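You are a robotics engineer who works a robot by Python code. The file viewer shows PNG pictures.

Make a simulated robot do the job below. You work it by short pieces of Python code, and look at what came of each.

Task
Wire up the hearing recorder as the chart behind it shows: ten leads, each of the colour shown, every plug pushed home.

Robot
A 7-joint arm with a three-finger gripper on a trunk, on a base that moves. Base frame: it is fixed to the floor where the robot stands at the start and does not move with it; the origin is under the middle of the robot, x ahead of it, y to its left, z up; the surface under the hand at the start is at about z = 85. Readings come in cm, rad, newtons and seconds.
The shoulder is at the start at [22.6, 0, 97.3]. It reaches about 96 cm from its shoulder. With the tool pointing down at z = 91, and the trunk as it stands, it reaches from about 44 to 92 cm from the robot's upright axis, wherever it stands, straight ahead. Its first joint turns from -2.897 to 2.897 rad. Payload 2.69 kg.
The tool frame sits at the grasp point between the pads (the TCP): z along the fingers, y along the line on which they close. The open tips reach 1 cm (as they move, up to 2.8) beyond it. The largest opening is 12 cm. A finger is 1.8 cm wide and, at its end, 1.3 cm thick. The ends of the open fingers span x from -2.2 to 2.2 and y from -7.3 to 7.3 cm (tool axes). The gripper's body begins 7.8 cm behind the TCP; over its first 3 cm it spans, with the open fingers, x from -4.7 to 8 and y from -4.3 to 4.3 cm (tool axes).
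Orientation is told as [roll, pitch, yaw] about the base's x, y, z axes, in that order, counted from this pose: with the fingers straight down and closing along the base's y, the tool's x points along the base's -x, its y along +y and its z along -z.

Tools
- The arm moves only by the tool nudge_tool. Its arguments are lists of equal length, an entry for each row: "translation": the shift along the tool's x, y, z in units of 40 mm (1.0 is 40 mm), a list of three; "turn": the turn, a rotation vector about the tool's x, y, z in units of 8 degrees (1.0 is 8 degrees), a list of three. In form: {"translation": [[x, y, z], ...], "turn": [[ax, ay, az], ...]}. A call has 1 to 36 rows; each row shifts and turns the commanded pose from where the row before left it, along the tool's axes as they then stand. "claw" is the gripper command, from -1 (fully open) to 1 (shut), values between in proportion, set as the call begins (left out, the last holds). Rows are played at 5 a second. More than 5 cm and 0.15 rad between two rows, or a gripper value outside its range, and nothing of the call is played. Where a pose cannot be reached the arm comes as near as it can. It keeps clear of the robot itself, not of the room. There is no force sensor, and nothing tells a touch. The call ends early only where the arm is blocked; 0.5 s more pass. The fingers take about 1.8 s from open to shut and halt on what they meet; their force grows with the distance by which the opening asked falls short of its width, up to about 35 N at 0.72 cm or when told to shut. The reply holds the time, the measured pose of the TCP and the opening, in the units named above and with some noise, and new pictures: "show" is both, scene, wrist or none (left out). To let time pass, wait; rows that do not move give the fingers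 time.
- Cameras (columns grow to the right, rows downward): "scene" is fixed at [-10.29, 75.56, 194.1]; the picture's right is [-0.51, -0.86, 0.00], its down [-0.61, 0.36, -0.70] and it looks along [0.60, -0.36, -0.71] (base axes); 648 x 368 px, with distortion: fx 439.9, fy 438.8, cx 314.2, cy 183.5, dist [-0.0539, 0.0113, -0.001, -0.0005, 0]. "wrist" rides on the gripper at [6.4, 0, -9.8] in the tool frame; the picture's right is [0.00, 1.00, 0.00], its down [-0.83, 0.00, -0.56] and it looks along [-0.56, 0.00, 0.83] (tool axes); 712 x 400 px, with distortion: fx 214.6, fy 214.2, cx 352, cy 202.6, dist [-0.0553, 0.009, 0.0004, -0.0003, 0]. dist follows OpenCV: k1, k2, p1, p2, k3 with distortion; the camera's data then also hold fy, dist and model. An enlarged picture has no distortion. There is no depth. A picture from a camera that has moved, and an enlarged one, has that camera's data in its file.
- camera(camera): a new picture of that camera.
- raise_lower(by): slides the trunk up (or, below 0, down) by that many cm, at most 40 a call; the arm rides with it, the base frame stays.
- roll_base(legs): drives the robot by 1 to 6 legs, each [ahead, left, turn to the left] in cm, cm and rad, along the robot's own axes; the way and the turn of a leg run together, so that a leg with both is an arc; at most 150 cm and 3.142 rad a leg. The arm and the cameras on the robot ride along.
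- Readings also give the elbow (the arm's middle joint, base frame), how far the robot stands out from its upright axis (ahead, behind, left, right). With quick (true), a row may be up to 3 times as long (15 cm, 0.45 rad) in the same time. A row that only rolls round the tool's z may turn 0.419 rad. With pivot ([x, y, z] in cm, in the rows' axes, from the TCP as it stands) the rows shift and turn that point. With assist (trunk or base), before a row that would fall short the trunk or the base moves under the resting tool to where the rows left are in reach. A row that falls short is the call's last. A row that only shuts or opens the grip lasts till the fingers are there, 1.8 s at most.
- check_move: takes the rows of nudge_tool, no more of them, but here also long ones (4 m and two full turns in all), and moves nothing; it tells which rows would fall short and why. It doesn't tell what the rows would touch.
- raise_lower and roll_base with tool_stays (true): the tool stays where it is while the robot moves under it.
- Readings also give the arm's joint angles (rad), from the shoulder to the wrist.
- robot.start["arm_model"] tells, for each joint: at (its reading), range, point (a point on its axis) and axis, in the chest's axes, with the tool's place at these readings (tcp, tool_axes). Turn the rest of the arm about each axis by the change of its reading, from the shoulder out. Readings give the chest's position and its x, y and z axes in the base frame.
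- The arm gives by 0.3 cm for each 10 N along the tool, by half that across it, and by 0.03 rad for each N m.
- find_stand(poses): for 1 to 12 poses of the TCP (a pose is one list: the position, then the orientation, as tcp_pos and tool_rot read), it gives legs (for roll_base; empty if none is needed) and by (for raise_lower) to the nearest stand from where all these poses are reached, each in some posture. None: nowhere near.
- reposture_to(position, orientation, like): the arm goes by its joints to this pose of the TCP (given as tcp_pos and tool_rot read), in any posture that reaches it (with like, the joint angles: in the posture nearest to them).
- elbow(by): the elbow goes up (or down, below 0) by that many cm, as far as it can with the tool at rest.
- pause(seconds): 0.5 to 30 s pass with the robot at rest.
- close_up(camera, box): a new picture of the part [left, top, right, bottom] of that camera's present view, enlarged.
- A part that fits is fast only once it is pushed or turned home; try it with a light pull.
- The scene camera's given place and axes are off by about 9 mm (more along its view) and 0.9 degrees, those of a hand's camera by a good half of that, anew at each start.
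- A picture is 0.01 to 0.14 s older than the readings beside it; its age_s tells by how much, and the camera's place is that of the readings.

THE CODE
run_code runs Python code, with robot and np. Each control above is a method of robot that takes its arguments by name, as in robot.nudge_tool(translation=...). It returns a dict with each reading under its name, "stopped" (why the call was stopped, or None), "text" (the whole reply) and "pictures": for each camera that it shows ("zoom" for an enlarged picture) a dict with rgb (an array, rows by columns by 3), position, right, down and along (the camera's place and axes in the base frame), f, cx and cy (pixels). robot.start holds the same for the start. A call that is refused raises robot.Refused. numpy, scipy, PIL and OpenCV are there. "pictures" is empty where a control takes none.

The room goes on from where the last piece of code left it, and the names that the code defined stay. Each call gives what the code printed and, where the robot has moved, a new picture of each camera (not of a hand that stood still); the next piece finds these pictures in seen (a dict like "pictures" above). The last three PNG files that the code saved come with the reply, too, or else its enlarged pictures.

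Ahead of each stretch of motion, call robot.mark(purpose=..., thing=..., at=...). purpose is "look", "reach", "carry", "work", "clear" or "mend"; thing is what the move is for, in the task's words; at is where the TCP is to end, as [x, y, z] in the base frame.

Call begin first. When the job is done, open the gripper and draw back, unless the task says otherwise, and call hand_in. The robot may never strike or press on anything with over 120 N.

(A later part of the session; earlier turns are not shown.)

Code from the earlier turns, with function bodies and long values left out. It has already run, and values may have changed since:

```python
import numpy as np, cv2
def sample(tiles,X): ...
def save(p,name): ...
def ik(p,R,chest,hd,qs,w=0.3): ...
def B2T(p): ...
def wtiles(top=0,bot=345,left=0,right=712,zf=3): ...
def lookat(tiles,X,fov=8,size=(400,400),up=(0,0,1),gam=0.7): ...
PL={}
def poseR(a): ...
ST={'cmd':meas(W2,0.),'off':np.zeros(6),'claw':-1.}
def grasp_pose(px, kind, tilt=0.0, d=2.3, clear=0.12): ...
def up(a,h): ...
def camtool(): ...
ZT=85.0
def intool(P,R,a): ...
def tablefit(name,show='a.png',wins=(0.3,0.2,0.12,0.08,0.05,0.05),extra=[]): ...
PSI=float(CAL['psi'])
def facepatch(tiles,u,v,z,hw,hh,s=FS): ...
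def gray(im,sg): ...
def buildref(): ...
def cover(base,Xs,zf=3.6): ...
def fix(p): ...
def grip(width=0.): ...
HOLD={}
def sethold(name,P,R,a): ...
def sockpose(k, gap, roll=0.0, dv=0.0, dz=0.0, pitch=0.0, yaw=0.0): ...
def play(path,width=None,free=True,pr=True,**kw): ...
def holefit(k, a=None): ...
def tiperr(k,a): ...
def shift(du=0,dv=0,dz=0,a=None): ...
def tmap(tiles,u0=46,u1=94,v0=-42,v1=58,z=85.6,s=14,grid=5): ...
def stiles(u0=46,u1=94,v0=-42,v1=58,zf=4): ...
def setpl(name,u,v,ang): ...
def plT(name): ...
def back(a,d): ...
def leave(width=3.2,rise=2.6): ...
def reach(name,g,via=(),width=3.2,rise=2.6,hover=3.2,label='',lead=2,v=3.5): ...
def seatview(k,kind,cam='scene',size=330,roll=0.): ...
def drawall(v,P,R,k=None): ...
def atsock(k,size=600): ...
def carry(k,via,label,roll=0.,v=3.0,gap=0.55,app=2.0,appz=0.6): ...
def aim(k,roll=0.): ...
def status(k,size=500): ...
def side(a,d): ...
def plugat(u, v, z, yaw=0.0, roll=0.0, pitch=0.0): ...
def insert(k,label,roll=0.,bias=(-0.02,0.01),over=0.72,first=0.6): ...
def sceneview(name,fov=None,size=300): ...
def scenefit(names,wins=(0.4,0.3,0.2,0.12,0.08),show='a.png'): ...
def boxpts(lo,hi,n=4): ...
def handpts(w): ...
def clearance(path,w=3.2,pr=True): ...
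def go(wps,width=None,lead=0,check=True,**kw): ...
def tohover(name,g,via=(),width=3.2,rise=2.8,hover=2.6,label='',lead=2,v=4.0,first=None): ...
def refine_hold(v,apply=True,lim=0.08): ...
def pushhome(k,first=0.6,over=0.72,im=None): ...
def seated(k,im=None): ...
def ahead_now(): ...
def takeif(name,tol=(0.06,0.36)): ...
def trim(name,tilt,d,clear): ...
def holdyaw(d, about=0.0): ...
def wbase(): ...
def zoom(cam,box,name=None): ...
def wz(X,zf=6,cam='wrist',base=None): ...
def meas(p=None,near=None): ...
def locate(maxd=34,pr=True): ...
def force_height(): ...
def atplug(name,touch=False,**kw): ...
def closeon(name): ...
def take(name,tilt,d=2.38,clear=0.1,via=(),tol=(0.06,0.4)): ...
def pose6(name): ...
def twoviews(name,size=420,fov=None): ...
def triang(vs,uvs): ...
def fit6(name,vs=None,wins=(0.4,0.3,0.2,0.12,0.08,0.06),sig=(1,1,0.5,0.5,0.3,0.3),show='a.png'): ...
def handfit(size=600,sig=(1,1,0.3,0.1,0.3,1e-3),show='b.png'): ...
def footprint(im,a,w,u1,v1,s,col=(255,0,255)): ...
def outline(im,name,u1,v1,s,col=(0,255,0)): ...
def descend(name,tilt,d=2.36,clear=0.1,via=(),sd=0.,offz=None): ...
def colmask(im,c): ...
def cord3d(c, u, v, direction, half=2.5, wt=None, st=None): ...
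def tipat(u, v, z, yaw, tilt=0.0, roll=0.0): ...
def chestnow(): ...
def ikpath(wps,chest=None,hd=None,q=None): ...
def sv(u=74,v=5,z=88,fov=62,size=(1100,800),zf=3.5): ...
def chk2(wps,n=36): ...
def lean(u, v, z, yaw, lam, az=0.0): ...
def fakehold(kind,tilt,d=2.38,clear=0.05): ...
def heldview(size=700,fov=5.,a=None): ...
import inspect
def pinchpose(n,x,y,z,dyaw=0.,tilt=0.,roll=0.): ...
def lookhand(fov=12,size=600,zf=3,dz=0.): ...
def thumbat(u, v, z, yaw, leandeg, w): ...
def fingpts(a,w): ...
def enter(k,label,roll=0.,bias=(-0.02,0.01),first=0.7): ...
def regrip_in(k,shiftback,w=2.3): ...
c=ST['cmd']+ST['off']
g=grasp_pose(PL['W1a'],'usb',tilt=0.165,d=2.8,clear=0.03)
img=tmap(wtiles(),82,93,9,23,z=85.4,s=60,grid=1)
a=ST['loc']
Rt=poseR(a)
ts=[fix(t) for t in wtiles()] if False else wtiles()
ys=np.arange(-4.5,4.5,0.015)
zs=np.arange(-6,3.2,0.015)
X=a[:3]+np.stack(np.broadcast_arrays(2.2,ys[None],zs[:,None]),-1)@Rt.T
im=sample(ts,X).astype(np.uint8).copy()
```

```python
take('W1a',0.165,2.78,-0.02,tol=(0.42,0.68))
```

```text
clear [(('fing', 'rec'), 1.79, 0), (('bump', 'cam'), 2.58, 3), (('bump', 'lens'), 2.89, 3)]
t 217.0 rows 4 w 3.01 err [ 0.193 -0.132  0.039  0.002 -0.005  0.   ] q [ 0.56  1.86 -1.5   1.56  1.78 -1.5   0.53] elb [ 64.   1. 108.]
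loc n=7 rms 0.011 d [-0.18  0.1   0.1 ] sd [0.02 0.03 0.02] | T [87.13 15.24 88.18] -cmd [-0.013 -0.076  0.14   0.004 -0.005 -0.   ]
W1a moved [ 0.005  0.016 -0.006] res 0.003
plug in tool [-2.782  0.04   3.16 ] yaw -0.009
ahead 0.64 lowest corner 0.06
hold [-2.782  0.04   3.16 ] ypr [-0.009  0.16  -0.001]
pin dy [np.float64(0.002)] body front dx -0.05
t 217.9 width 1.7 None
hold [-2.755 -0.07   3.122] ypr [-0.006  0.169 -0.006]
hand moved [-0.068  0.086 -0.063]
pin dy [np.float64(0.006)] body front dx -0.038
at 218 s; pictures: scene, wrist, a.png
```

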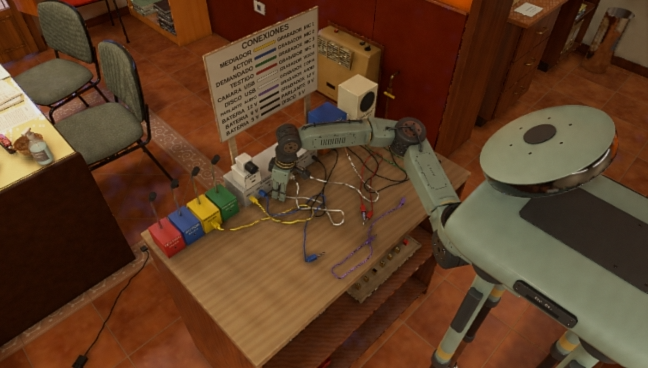

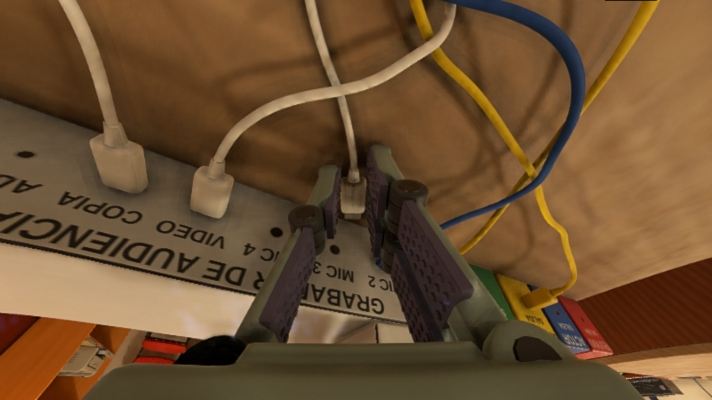

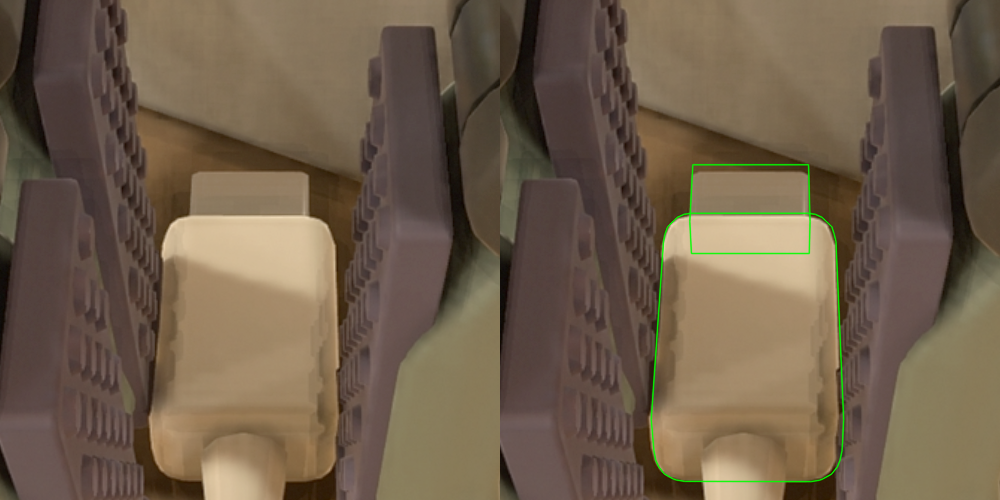

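```python
HOLD['p']=HOLD['p']-0.03*HOLD['R'][:,0]; HOLD['dx0']=0.
ST['off']=np.r_[-0.03,-0.05,0,0,0,0]
via=[plugat(89.0,16.4,88.6,24),plugat(87.6,19.3,93.0,9)]
r=chk2(via+[sockpose('CAM',0.55),sockpose('CAM',-1.5)]); print(r)
clearance([sockpose('CAM',-0.85)],1.7)
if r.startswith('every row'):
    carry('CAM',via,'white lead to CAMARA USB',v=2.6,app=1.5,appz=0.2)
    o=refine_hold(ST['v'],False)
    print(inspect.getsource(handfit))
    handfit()
```

```text
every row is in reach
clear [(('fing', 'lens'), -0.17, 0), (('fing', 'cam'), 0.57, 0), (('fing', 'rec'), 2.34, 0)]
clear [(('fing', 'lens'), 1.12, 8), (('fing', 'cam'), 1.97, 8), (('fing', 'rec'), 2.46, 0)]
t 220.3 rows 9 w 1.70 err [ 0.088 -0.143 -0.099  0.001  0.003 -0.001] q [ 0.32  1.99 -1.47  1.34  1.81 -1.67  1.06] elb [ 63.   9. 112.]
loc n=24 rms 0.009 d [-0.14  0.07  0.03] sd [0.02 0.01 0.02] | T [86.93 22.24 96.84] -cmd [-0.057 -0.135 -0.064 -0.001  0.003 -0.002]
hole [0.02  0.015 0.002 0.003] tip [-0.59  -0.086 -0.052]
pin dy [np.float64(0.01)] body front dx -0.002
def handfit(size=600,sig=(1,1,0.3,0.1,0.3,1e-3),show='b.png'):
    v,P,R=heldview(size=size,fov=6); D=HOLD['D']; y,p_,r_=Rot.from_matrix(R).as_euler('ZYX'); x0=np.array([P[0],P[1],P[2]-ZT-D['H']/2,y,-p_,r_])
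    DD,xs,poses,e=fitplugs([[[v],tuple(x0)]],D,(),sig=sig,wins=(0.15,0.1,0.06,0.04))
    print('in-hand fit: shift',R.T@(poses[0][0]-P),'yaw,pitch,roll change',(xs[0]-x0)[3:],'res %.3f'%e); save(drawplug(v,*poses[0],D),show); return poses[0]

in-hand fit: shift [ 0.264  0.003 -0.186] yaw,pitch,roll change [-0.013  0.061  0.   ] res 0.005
at 220 s; pictures: scene, wrist, a.png, b.png
```

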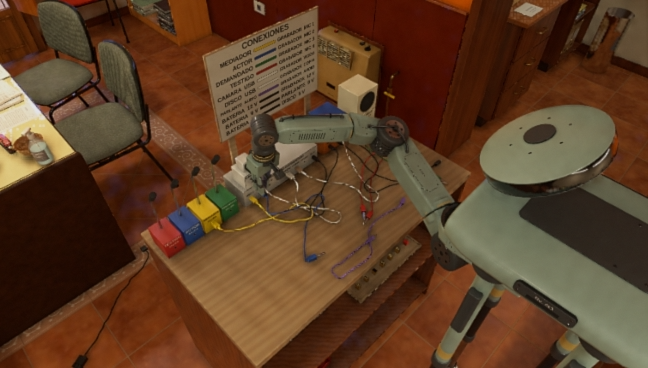

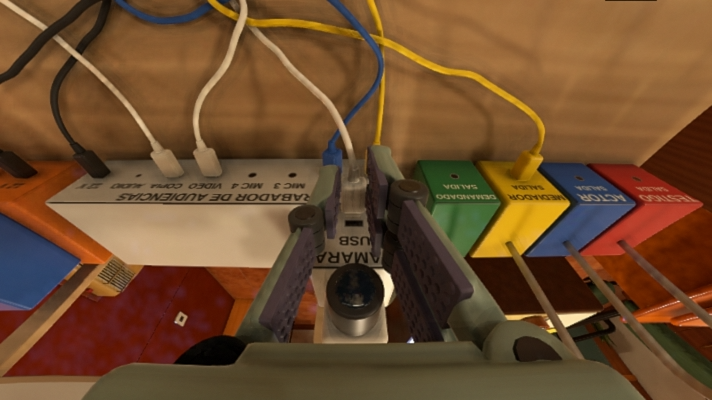

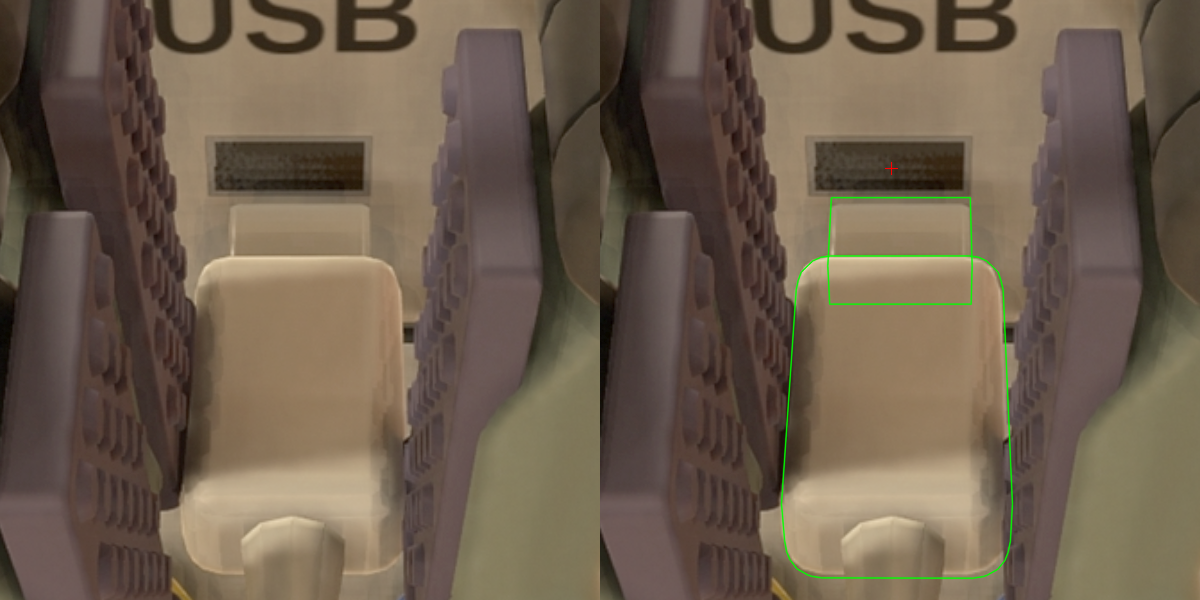

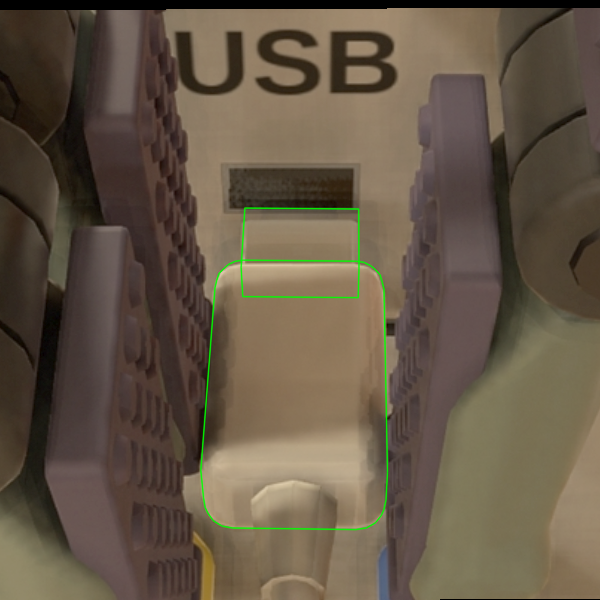

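```python
a=ST['loc']; Rt=poseR(a); P=a[:3]+Rt@HOLD['p']; R=Rt@HOLD['R']
t=wz(P,6,cam='scene'); v=lookat([t],P+0.3*R[:,0],2.6,(600,600),up=np.array([0,0,1.]))
save(np.hstack([v['rgb'],drawall(v,P,R,'CAM')]),'a.png')
```

```text
at 220 s; pictures: a.png
```

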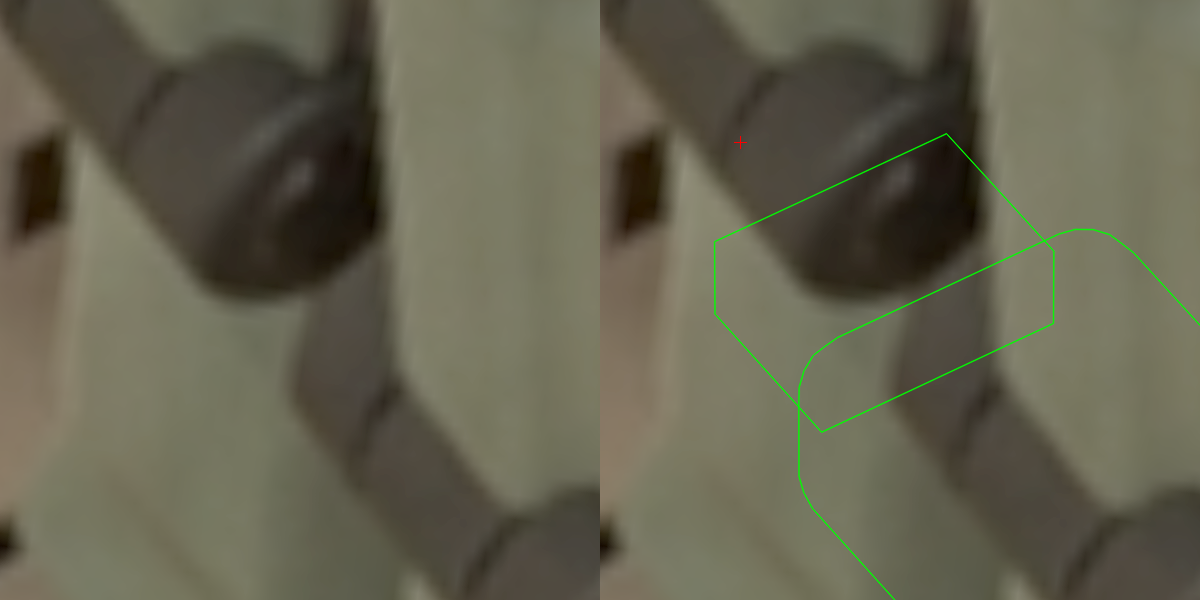

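```python
k='CAM'; print(sockpose(k,0,pitch=0.04)[4],sockpose(k,0)[4])
assert sockpose(k,0,pitch=0.04)[4]>sockpose(k,0)[4]
clearance([sockpose(k,-0.85,pitch=0.04)],1.7)
hf=ST['hf']; off=ST['loc']-ST['cmd']; t0=tiperr(k,ST['loc']); pl=0.85
tg=lambda depth:sockpose(k,-depth,0.,dv=hf[0]-0.02,dz=hf[1]+0.01+0.5*0.04*np.clip(depth,0,0.85),pitch=0.04)-off
ST['tg']=tg; robot.mark(purpose='work',thing='white lead into CAMARA USB',at=sockpose(k,-pl)[:3].tolist())
play([tg(-0.4),tg(-0.15),tg(0.15),tg(0.5)],pr=False)
a=locate(pr=False); t1=tiperr(k,a); v,P,R=heldview(size=500); o,dx=refine_hold(v,False); print('entered',t1,'+dx %.2f'%(t1[0]+dx))
save(np.hstack([v['rgb'],drawall(v,P,R,k)]),'b.png')
if t1[0]+dx>0.2:
    pushhome(k,0.5,0.68,cv2.resize(v['rgb'],(400,400)))
```

```text
0.20885255629498578 0.16885255629498577
clear [(('fing', 'lens'), -0.06, 0), (('fing', 'cam'), 0.58, 0), (('fing', 'rec'), 2.29, 0)]
pin dy [np.float64(0.0)] body front dx -0.022
entered [0.251 0.015 0.1  ] +dx 0.23
t 223.0 rows 7 w 1.70 err [ 0.238 -0.162 -0.062  0.     0.005  0.   ] q [ 0.31  1.94 -1.42  1.34  1.72 -1.69  1.05] elb [ 64.  10. 111.]
loc n=19 rms 0.007 d [-0.24  0.15  0.08] sd [0.02 0.01 0.02] | T [88.19 22.36 96.86] -cmd [-0.037 -0.085  0.012 -0.001  0.004  0.001]
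pin dy [np.float64(0.138)] body front dx -0.022
tip [0.765 0.053 0.122] gap to face -0.028
at 223 s; pictures: scene, wrist, b.png, a.png
```

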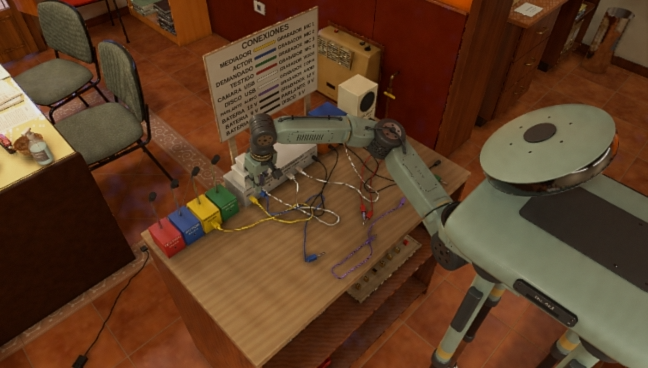

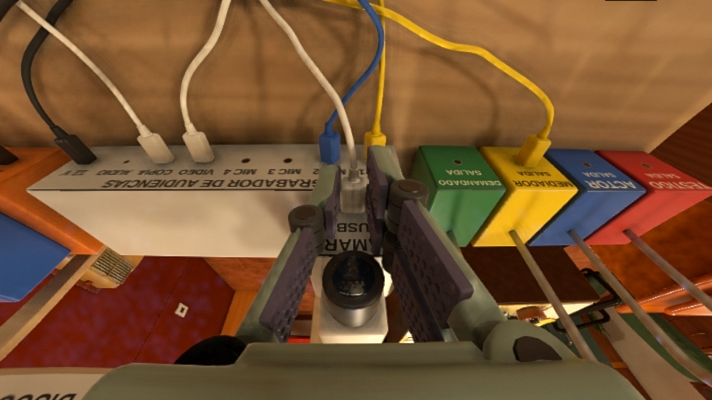

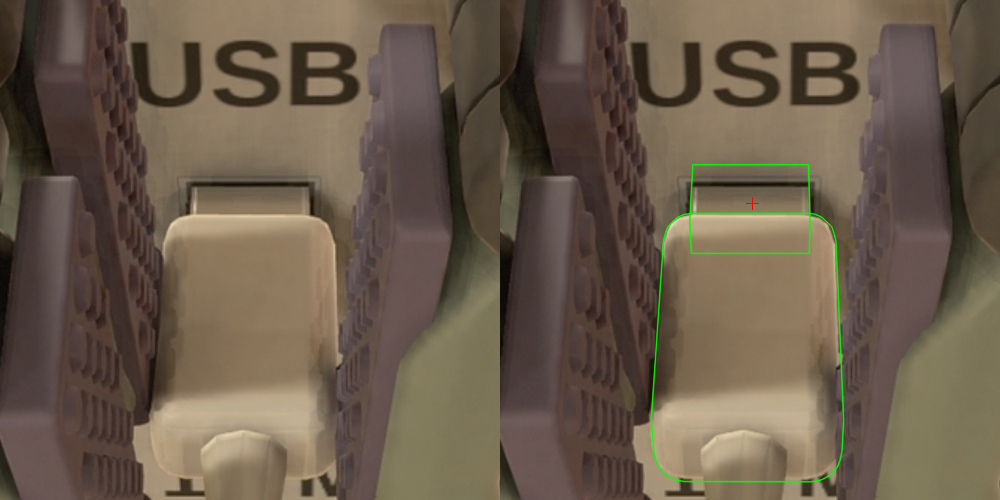

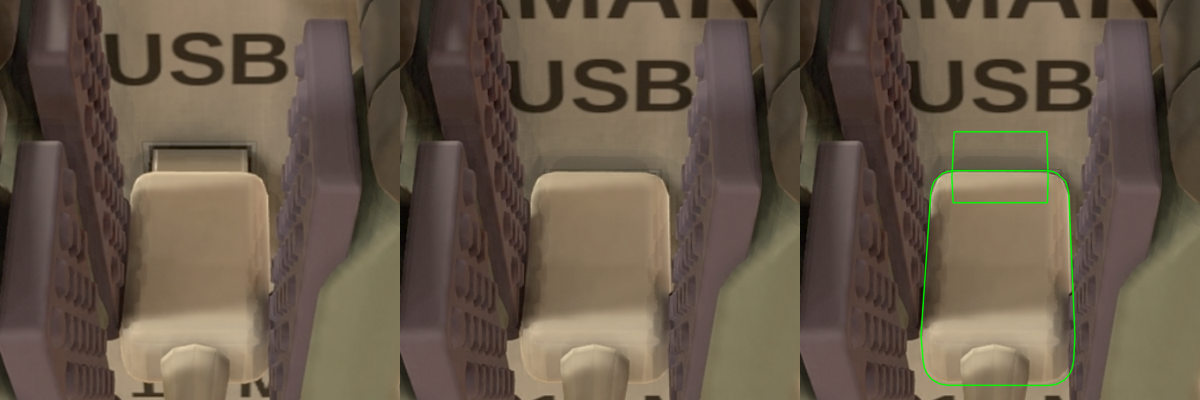

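```python
img=tmap(stiles(48,95,-42,60),48,95,-42,60,s=14)
save(img,'a.png')
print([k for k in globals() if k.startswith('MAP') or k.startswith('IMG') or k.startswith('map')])
import os; print(os.listdir('.'))
```

```text
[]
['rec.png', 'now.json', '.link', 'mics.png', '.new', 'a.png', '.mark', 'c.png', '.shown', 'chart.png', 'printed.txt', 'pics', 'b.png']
at 223 s; pictures: a.png
```

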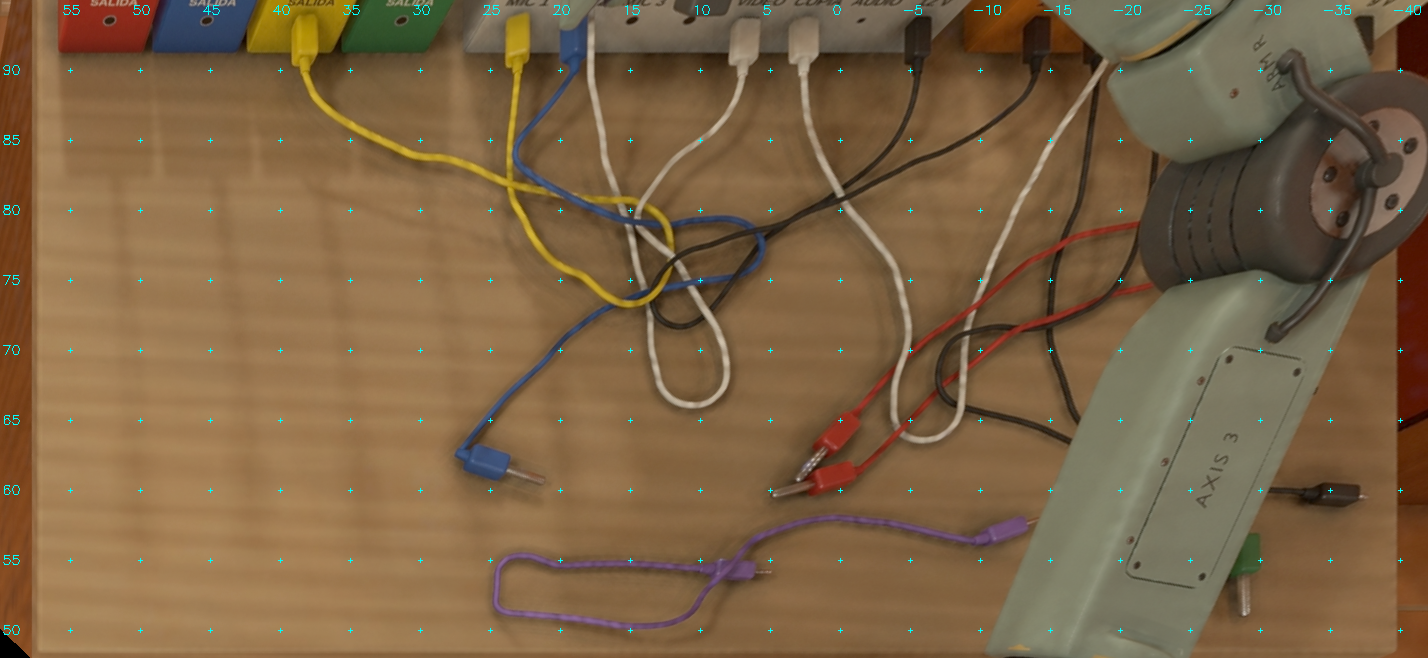

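```python
fakehold('jack',0.12,2.38,0.05)
for k in ('DEM','ACT','TES'):
    for rl in (0,0.2,0.35,0.5,0.65,0.8):
        a=sockpose(k,-3.7,rl); c0,h0=chestnow(); q,e=ik(a[:3],poseR(a),c0,h0,np.array([-0.25,1.85,-1.64,0.74,1.72,-1.68,0.98]))
        d=clearance([sockpose(k,-2.95,rl)],2.5,pr=False)
        print(k,rl,q.round(2),'err %.2f'%e,'clr %.2f'%d)
setpl('Bb',61.5,24.14,-107.6); scenefit(['Bb'],show='a.png')
```

```text
DEM 0 [-0.02  1.88 -1.61  1.    1.71 -1.61  1.01] err 0.00 clr -1.53
DEM 0.2 [ 0.14  1.83 -1.5   1.16  1.73 -1.48  1.06] err 0.00 clr -1.53
DEM 0.35 [ 0.24  1.76 -1.42  1.26  1.74 -1.38  1.07] err 0.00 clr -1.53
DEM 0.5 [ 0.32  1.68 -1.36  1.34  1.73 -1.29  1.08] err 0.00 clr -1.53
DEM 0.65 [ 0.39  1.59 -1.3   1.41  1.73 -1.2   1.06] err 0.00 clr -1.53
DEM 0.8 [ 0.45  1.49 -1.25  1.47  1.73 -1.11  1.03] err 0.00 clr -2.10
ACT 0 [-0.6   1.81 -1.72  0.2   1.64 -1.63  0.77] err 1.47 clr -1.53
ACT 0.2 [-0.34  1.82 -1.6   0.58  1.71 -1.5   0.94] err 0.00 clr -1.53
ACT 0.35 [-0.17  1.79 -1.52  0.83  1.74 -1.37  1.04] err 0.00 clr -1.53
ACT 0.5 [-0.04  1.73 -1.45  1.    1.73 -1.24  1.09] err 0.00 clr -1.53
ACT 0.65 [ 0.06  1.66 -1.38  1.13  1.72 -1.13  1.11] err 0.00 clr -1.53
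ACT 0.8 [ 0.14  1.57 -1.33  1.23  1.71 -1.01  1.11] err 0.00 clr -1.53
TES 0 [-0.66  1.8  -1.71  0.2   1.61 -1.55  0.84] err 4.92 clr -1.53
TES 0.2 [-0.61  1.79 -1.63  0.2   1.68 -1.47  0.83] err 2.20 clr -1.53
TES 0.35 [-0.57  1.78 -1.56  0.2   1.73 -1.41  0.8 ] err 0.20 clr -1.53
TES 0.5 [-0.28  1.75 -1.49  0.68  1.75 -1.25  1.01] err 0.00 clr -1.53
TES 0.65 [-0.14  1.68 -1.42  0.89  1.74 -1.11  1.07] err 0.00 clr -1.53
TES 0.8 [-0.05  1.61 -1.37  1.03  1.73 -0.98  1.09] err 0.00 clr -1.53
Bb [  61.475   24.031 -108.391] moved [ 0.004 -0.112 -0.014] res 0.012
at 223 s; pictures: a.png
```

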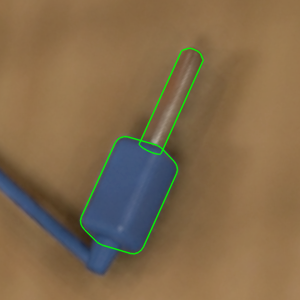

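```python
def skewpose(n,dyaw,dx,dy,tilt,clear):
    u,v,an=plT(n); C=np.array([u,v])-1.4*np.array([np.cos(np.radians(an)),np.sin(np.radians(an))]); h=np.radians(an+dyaw)
    p=C+dx*np.array([np.cos(h),np.sin(h)])+dy*np.array([-np.sin(h),np.cos(h)])
    return tipat(p[0],p[1],ZT+clear+2.2*np.sin(tilt),an+dyaw,np.degrees(tilt))
setpl('Bb',61.475,24.031,251.6)
g=skewpose('Bb',-35,0.05,0.35,0.11,0.05); c=ST['cmd']+ST['off']
via=[shift(-5,0.3,1.3,a=c),tipat(74,25,93.5,95,8,0),tipat(64,25.5,90.3,192,7,0)]
print(chk2([shift(-1.6,0,0.3,a=c)]+via+[up(g,2.6),g]))
tohover('Bb',g,via=via,width=3.9,first=shift(-1.6,0,0.3,a=c),label='blue lead, second plug')
g=skewpose('Bb',-35,0.05,0.35,0.11,0.05)
img=tmap(wtiles(),56,69,18,32,z=85.65,s=55,grid=1)
footprint(img,g,3.9,69,32,55); save(img,'b.png')
```

```text
every row is in reach
clear [(('fing', 'lens'), 0.79, 0), (('fing', 'cam'), 1.24, 0), (('fing', 'rec'), 2.72, 0)]
t 230.7 rows 34 w 3.88 err [ 0.172 -0.118 -0.045 -0.001  0.001 -0.001] q [ 0.35  1.84 -1.3   1.96  2.02 -1.77 -2.09] elb [ 65.   8. 108.]
loc n=0 rms 0.000 d [-0.11  0.07  0.03] sd [0.12 0.08 0.08] | T [62.4  25.19 90.66] -cmd [ 0.045 -0.077 -0.018 -0.002  0.001 -0.001]
Bb moved [0.011 0.002 0.   ] res 0.006
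[ 61.486  24.03  251.604]
at 231 s; pictures: scene, wrist, a.png, b.png
```

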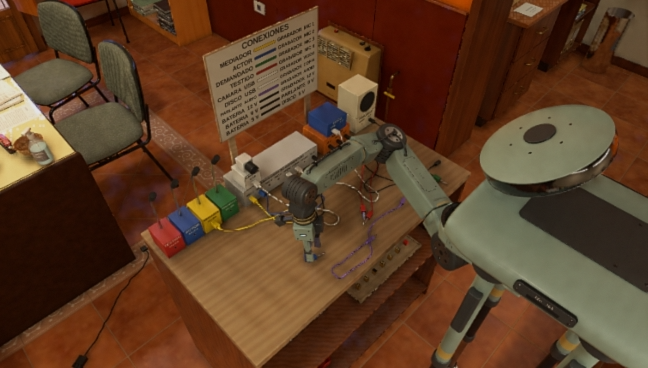

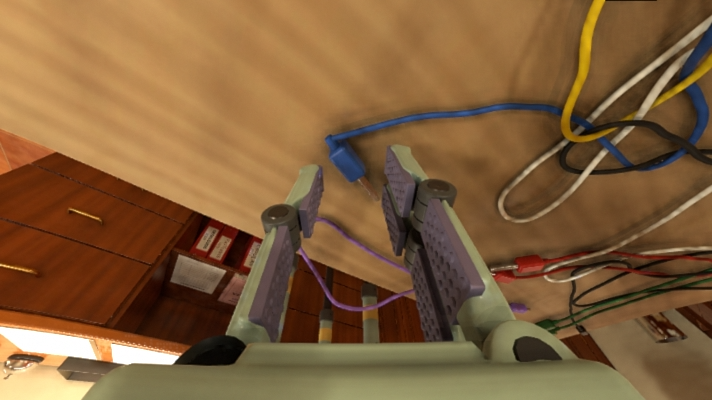

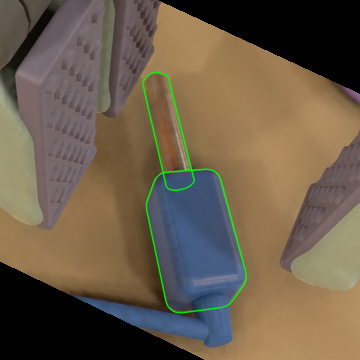

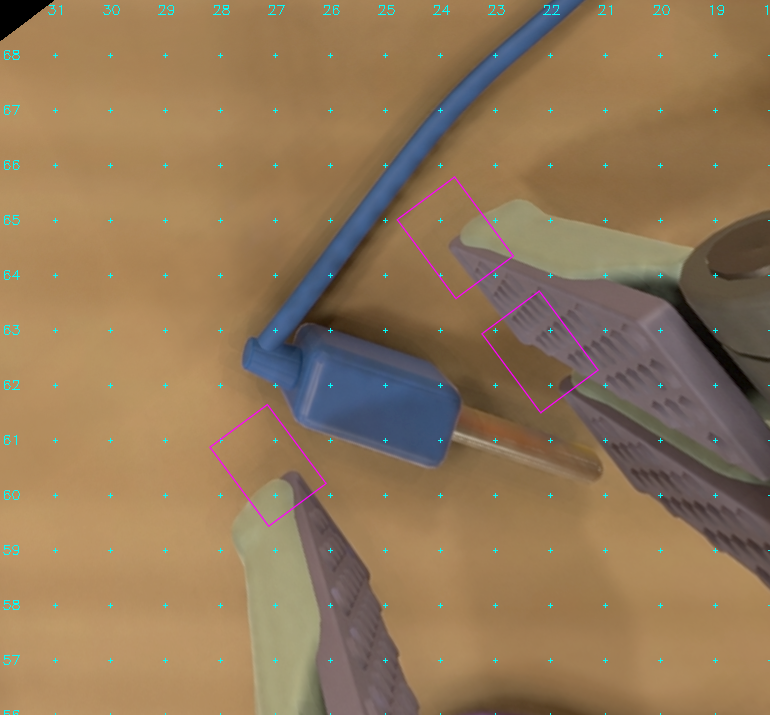

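```python
g=skewpose('Bb',-35,-0.03,0.33,0.11,-0.04)
o=(ST['loc']-ST['cmd'])[:3].copy(); o[2]=0.5*o[2]+0.05; ST['off']=np.r_[o,0,0,0]
go([g],v=0.9,ramp=1.3); a=atplug('Bb',touch=True)
grip(0.); a=locate(pr=False); force_height(); a=ST['loc']
cc=B2T(a[:3]+2.8*poseR(a)[:,2]); h=a[3]-PSI
setpl('Bb',cc[0]+1.4*np.cos(h),cc[1]+1.4*np.sin(h),np.degrees(h)); P,R=tablefit('Bb',show='b.png',wins=(0.4,0.3,0.2,0.12,0.08,0.05,0.05)); ST['pl']=(P,R)
sethold('Bb',P,R,a); print(ahead_now())
v,P,R=heldview(size=500); refine_hold(v,False); save(np.hstack([v['rgb'],drawall(v,P,R)]),'a.png')
```

```text
clear []
t 231.8 rows 5 w 3.88 err [ 0.053 -0.417 -0.007 -0.003  0.     0.002] q [ 0.35  1.8  -1.33  2.    1.97 -1.74 -2.08] elb [ 65.   8. 106.]
loc n=0 rms 0.000 d [0.05 0.22 0.03] sd [0.08 0.16 0.08] | T [62.37 25.19 87.96] -cmd [ 0.048 -0.186  0.021 -0.003  0.     0.002]
height set by touch, change 0.135
Bb moved [ 0.092 -0.013  0.001] res 0.004
plug in tool [-1.085  0.482  2.485] yaw 0.618
t 233.0 width 1.5 None
height set by touch, change 0.140
Bb moved [-0.312 -0.384 -0.005] res 0.009
hold [-1.931  0.001  2.557] ypr [-0.005  0.107 -0.006]
(-0.2875478166173282, 0.06843363043624606)
pin dy [np.float64(0.004), np.float64(0.142)] body front dx -0.026
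at 233 s; pictures: scene, wrist, b.png, a.png
```

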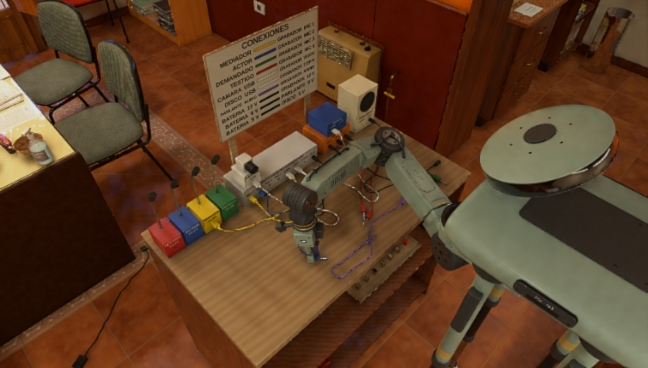

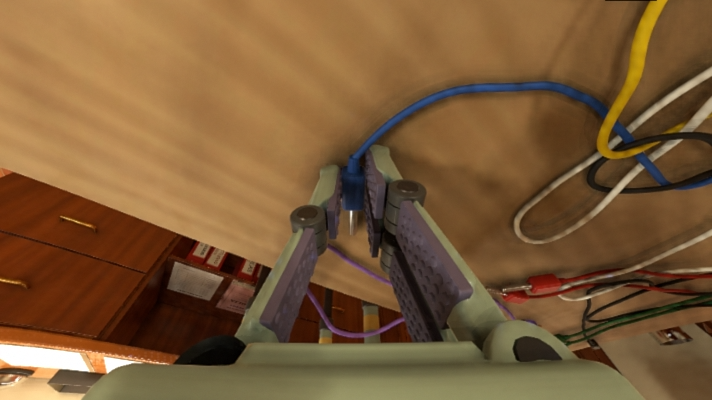

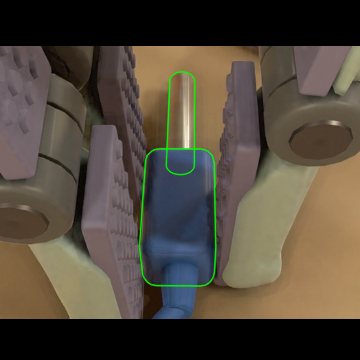

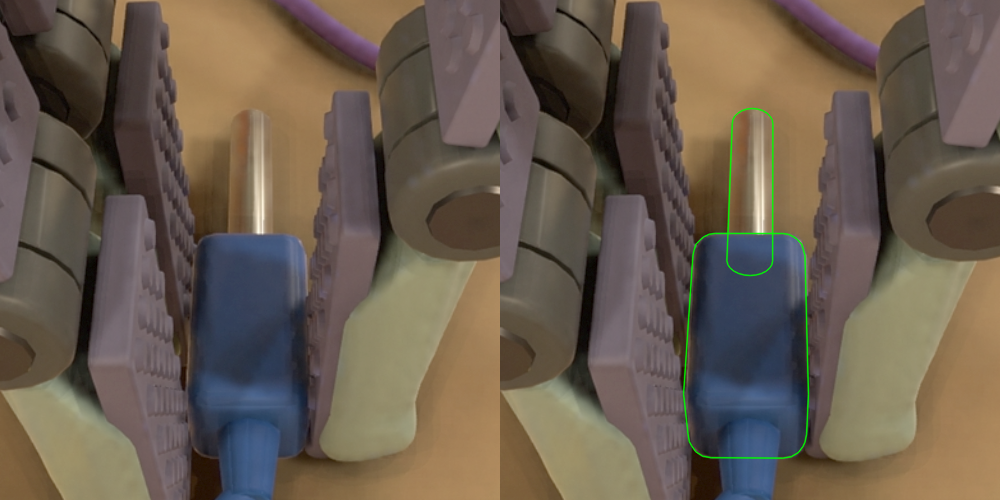

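```python
HOLD['p'][1]=-0.02; x=HOLD['R'][:,0].copy(); x[1]=0; x/=np.linalg.norm(x); y=np.array([0,1.,0]); HOLD['R']=np.c_[x,y,np.cross(x,y)]
HOLD['p']=HOLD['p']-0.02*HOLD['R'][:,0]; HOLD['dx0']=0.
ST['off']=np.r_[-0.03,-0.05,0,0,0,0]
RL=0.28
via=[plugat(61.6,24.5,88.4,208),plugat(68,33,89.8,115),plugat(78,40,90.0,45,0.12),plugat(83,43.5,89.6,18,0.22)]
r=chk2(via+[sockpose('ACT',0.55,RL),sockpose('ACT',-3.2,RL)]); print(r)
if r.startswith('every row'):
    robot.mark(purpose='carry',thing='blue lead to ACTOR',at=sockpose('ACT',0.55,RL)[:3].tolist())
    go(via,v=[2.2,3,2.6,2.2],ramp=1.8); a=locate()
    save(tmap(stiles(55,95,-25,55),55,95,-25,55,s=17),'a.png')
```

```text
every row is in reach
clear [(('bump', 'necks'), 8.29, 27), (('fing', 'mics'), 8.53, 27), (('wrist', 'necks'), 8.64, 27)]
t 238.9 rows 28 w 1.50 err [ 0.249 -0.267 -0.086  0.007  0.005 -0.005] q [-0.03  1.91 -1.57  1.18  1.93 -1.46  0.92] elb [ 62.  21. 109.]
loc n=6 rms 0.009 d [-0.15  0.09  0.03] sd [0.03 0.04 0.04] | T [81.14 42.17 91.83] -cmd [ 0.073 -0.224 -0.056  0.006  0.004 -0.004]
at 239 s; pictures: scene, wrist, a.png
```

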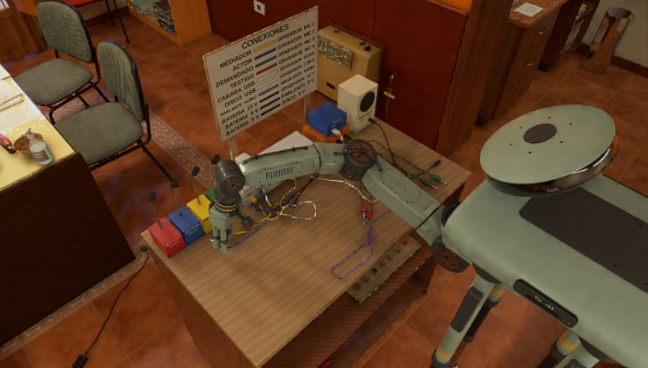

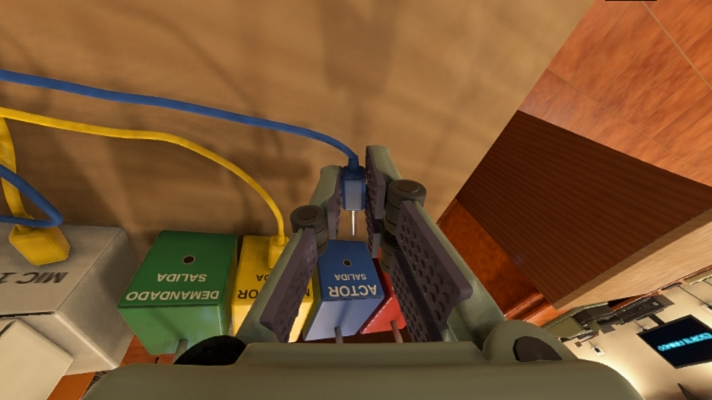

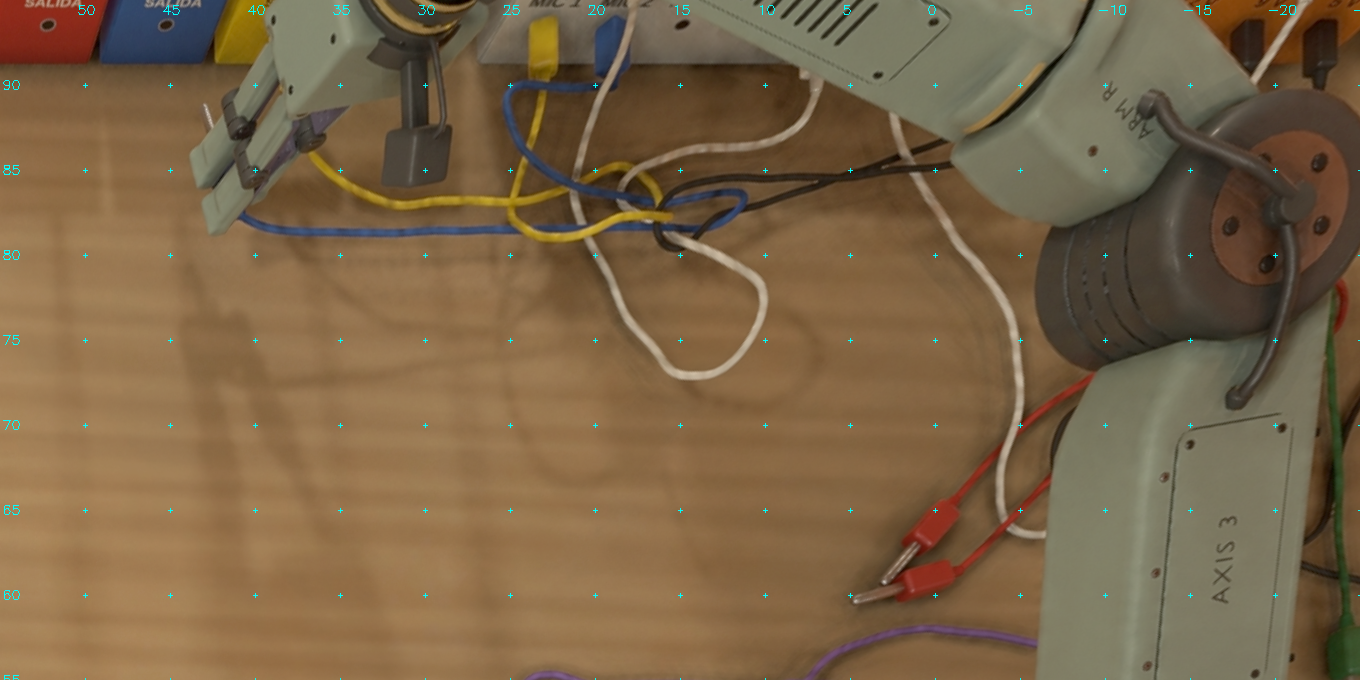

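```python
save(sv(82,17,88,19,(1200,800),6),'a.png')
save(sv(87,-3,88,26,(1100,600),5),'b.png')
for i in range(3): a=locate()
```

```text
loc n=6 rms 0.009 d [-0.15  0.09  0.03] sd [0.03 0.04 0.04] | T [81.14 42.17 91.83] -cmd [ 0.073 -0.224 -0.056  0.006  0.004 -0.004]
loc n=6 rms 0.009 d [-0.15  0.09  0.03] sd [0.03 0.04 0.04] | T [81.14 42.17 91.83] -cmd [ 0.073 -0.224 -0.056  0.006  0.004 -0.004]
loc n=6 rms 0.009 d [-0.15  0.09  0.03] sd [0.03 0.04 0.04] | T [81.14 42.17 91.83] -cmd [ 0.073 -0.224 -0.056  0.006  0.004 -0.004]
at 239 s; pictures: a.png, b.png
```

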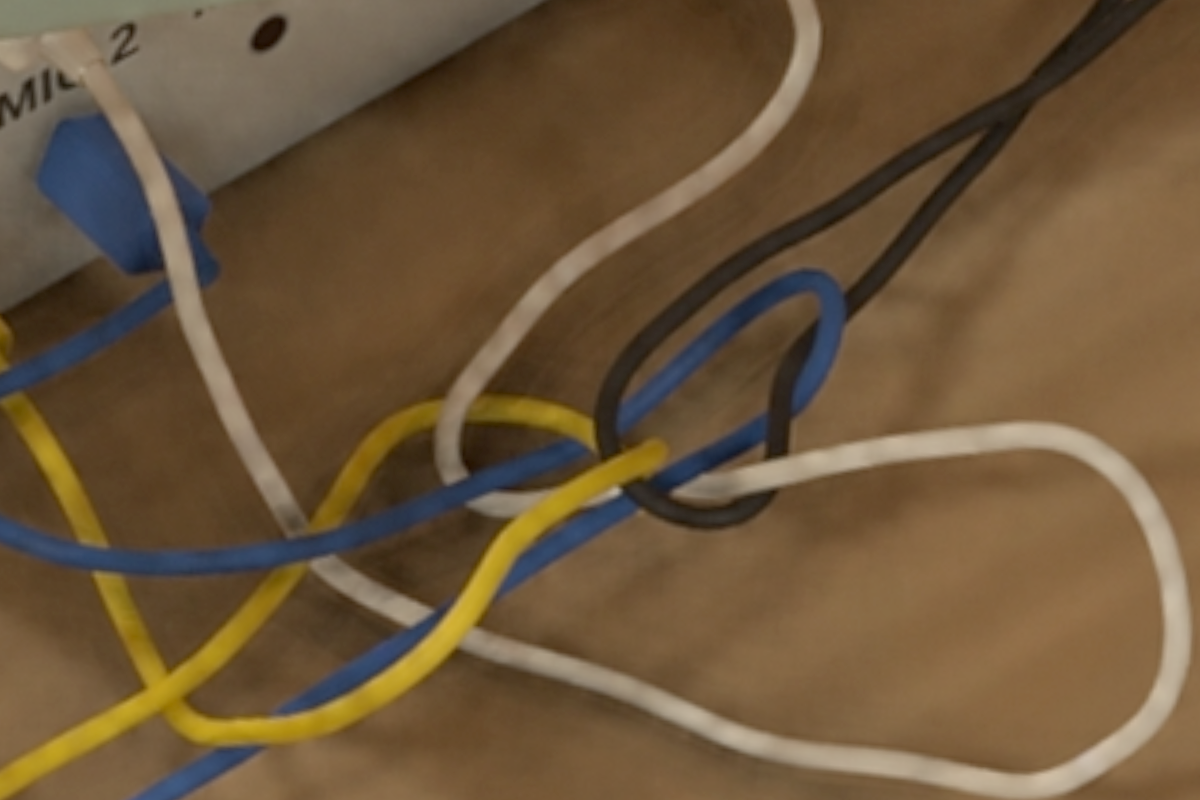

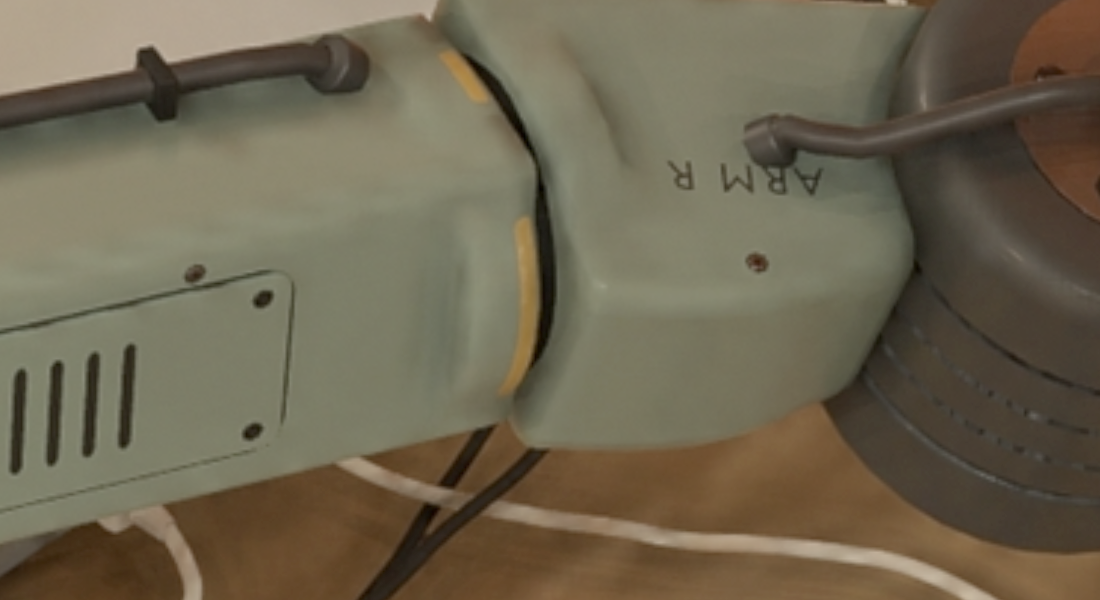

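```python
s1=plugat(78.3,47.3,88.2,35,0.22); s2=plugat(76,51,88.0,40,0.25)
print(chk2([s1,s2]))
robot.mark(purpose='carry',thing='blue lead to ACTOR (drawing its slack through the knot)',at=s2[:3].tolist())
go([s1],v=1.6,ramp=1.5); a=locate()
save(tmap(stiles(62,95,-18,55),62,95,-18,55,s=19),'a.png')
v,P,R=heldview(size=400); refine_hold(v,False)
```

```text
every row is in reach
clear [(('bump', 'necks'), 8.65, 0), (('wrist', 'necks'), 8.84, 0)]
t 240.5 rows 5 w 1.50 err [ 0.224 -0.056 -0.17   0.002  0.003 -0.001] q [-0.09  1.87 -1.56  1.2   1.95 -1.47  0.71] elb [ 61.  23. 108.]
loc n=6 rms 0.014 d [-0.16 -0.03  0.01] sd [0.03 0.04 0.04] | T [76.89 45.53 90.31] -cmd [ 0.082 -0.143 -0.175  0.001  0.002 -0.002]
pin dy [np.float64(0.034), np.float64(0.044)] body front dx -0.006
at 241 s; pictures: scene, wrist, a.png
```

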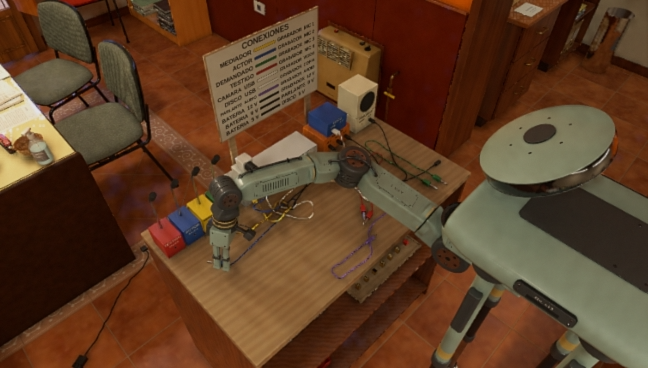

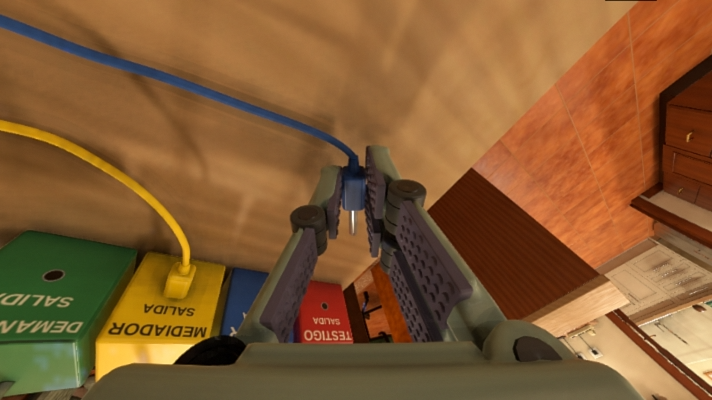

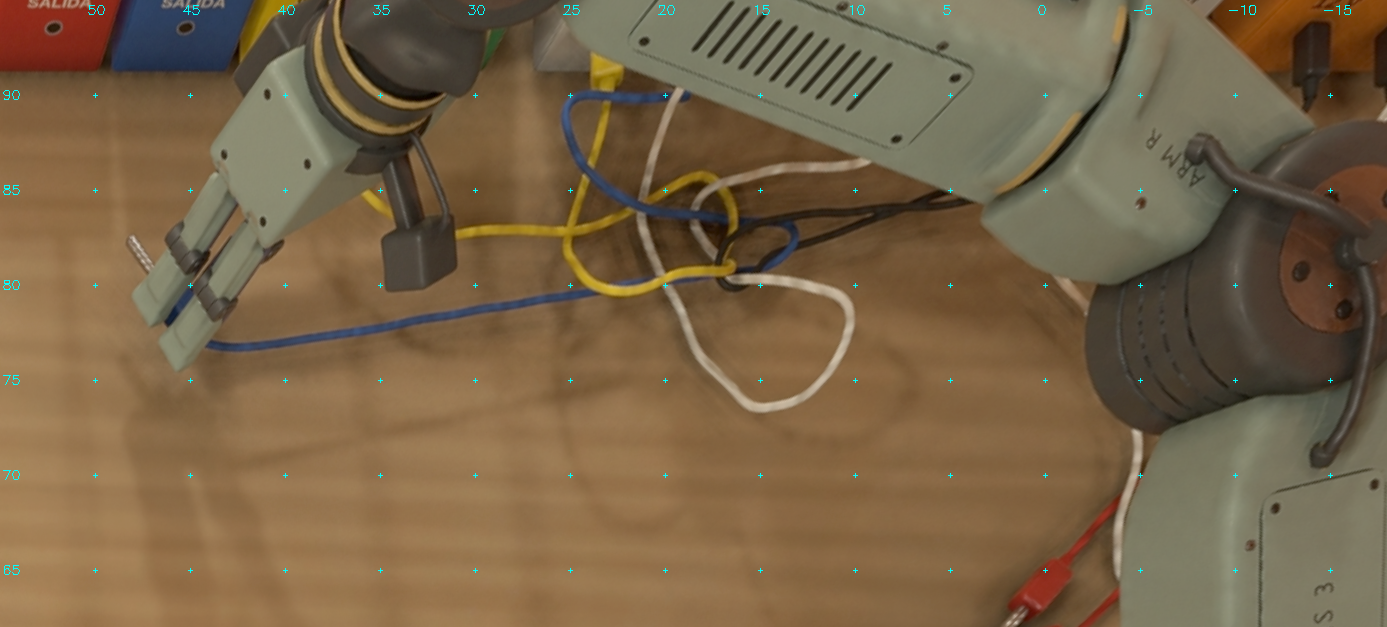

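```python
s2=plugat(75,51,87.8,40,0.25)
go([s2],v=1.4,ramp=1.5); a=locate()
save(tmap(stiles(62,95,-18,55),62,95,-18,55,s=19),'a.png')
v,P,R=heldview(size=400); refine_hold(v,False)
```

```text
clear []
t 242.1 rows 5 w 1.50 err [ 0.221 -0.113 -0.089  0.006 -0.001 -0.006] q [-0.17  1.84 -1.54  1.18  1.94 -1.47  0.67] elb [ 61.  25. 107.]
loc n=2 rms 0.009 d [-0.2  -0.13  0.02] sd [0.11 0.07 0.06] | T [73.72 48.91 90.  ] -cmd [ 0.06  -0.295 -0.073  0.005 -0.002 -0.006]
pin dy [np.float64(0.032), np.float64(0.046)] body front dx -0.006
at 242 s; pictures: scene, wrist, a.png
```

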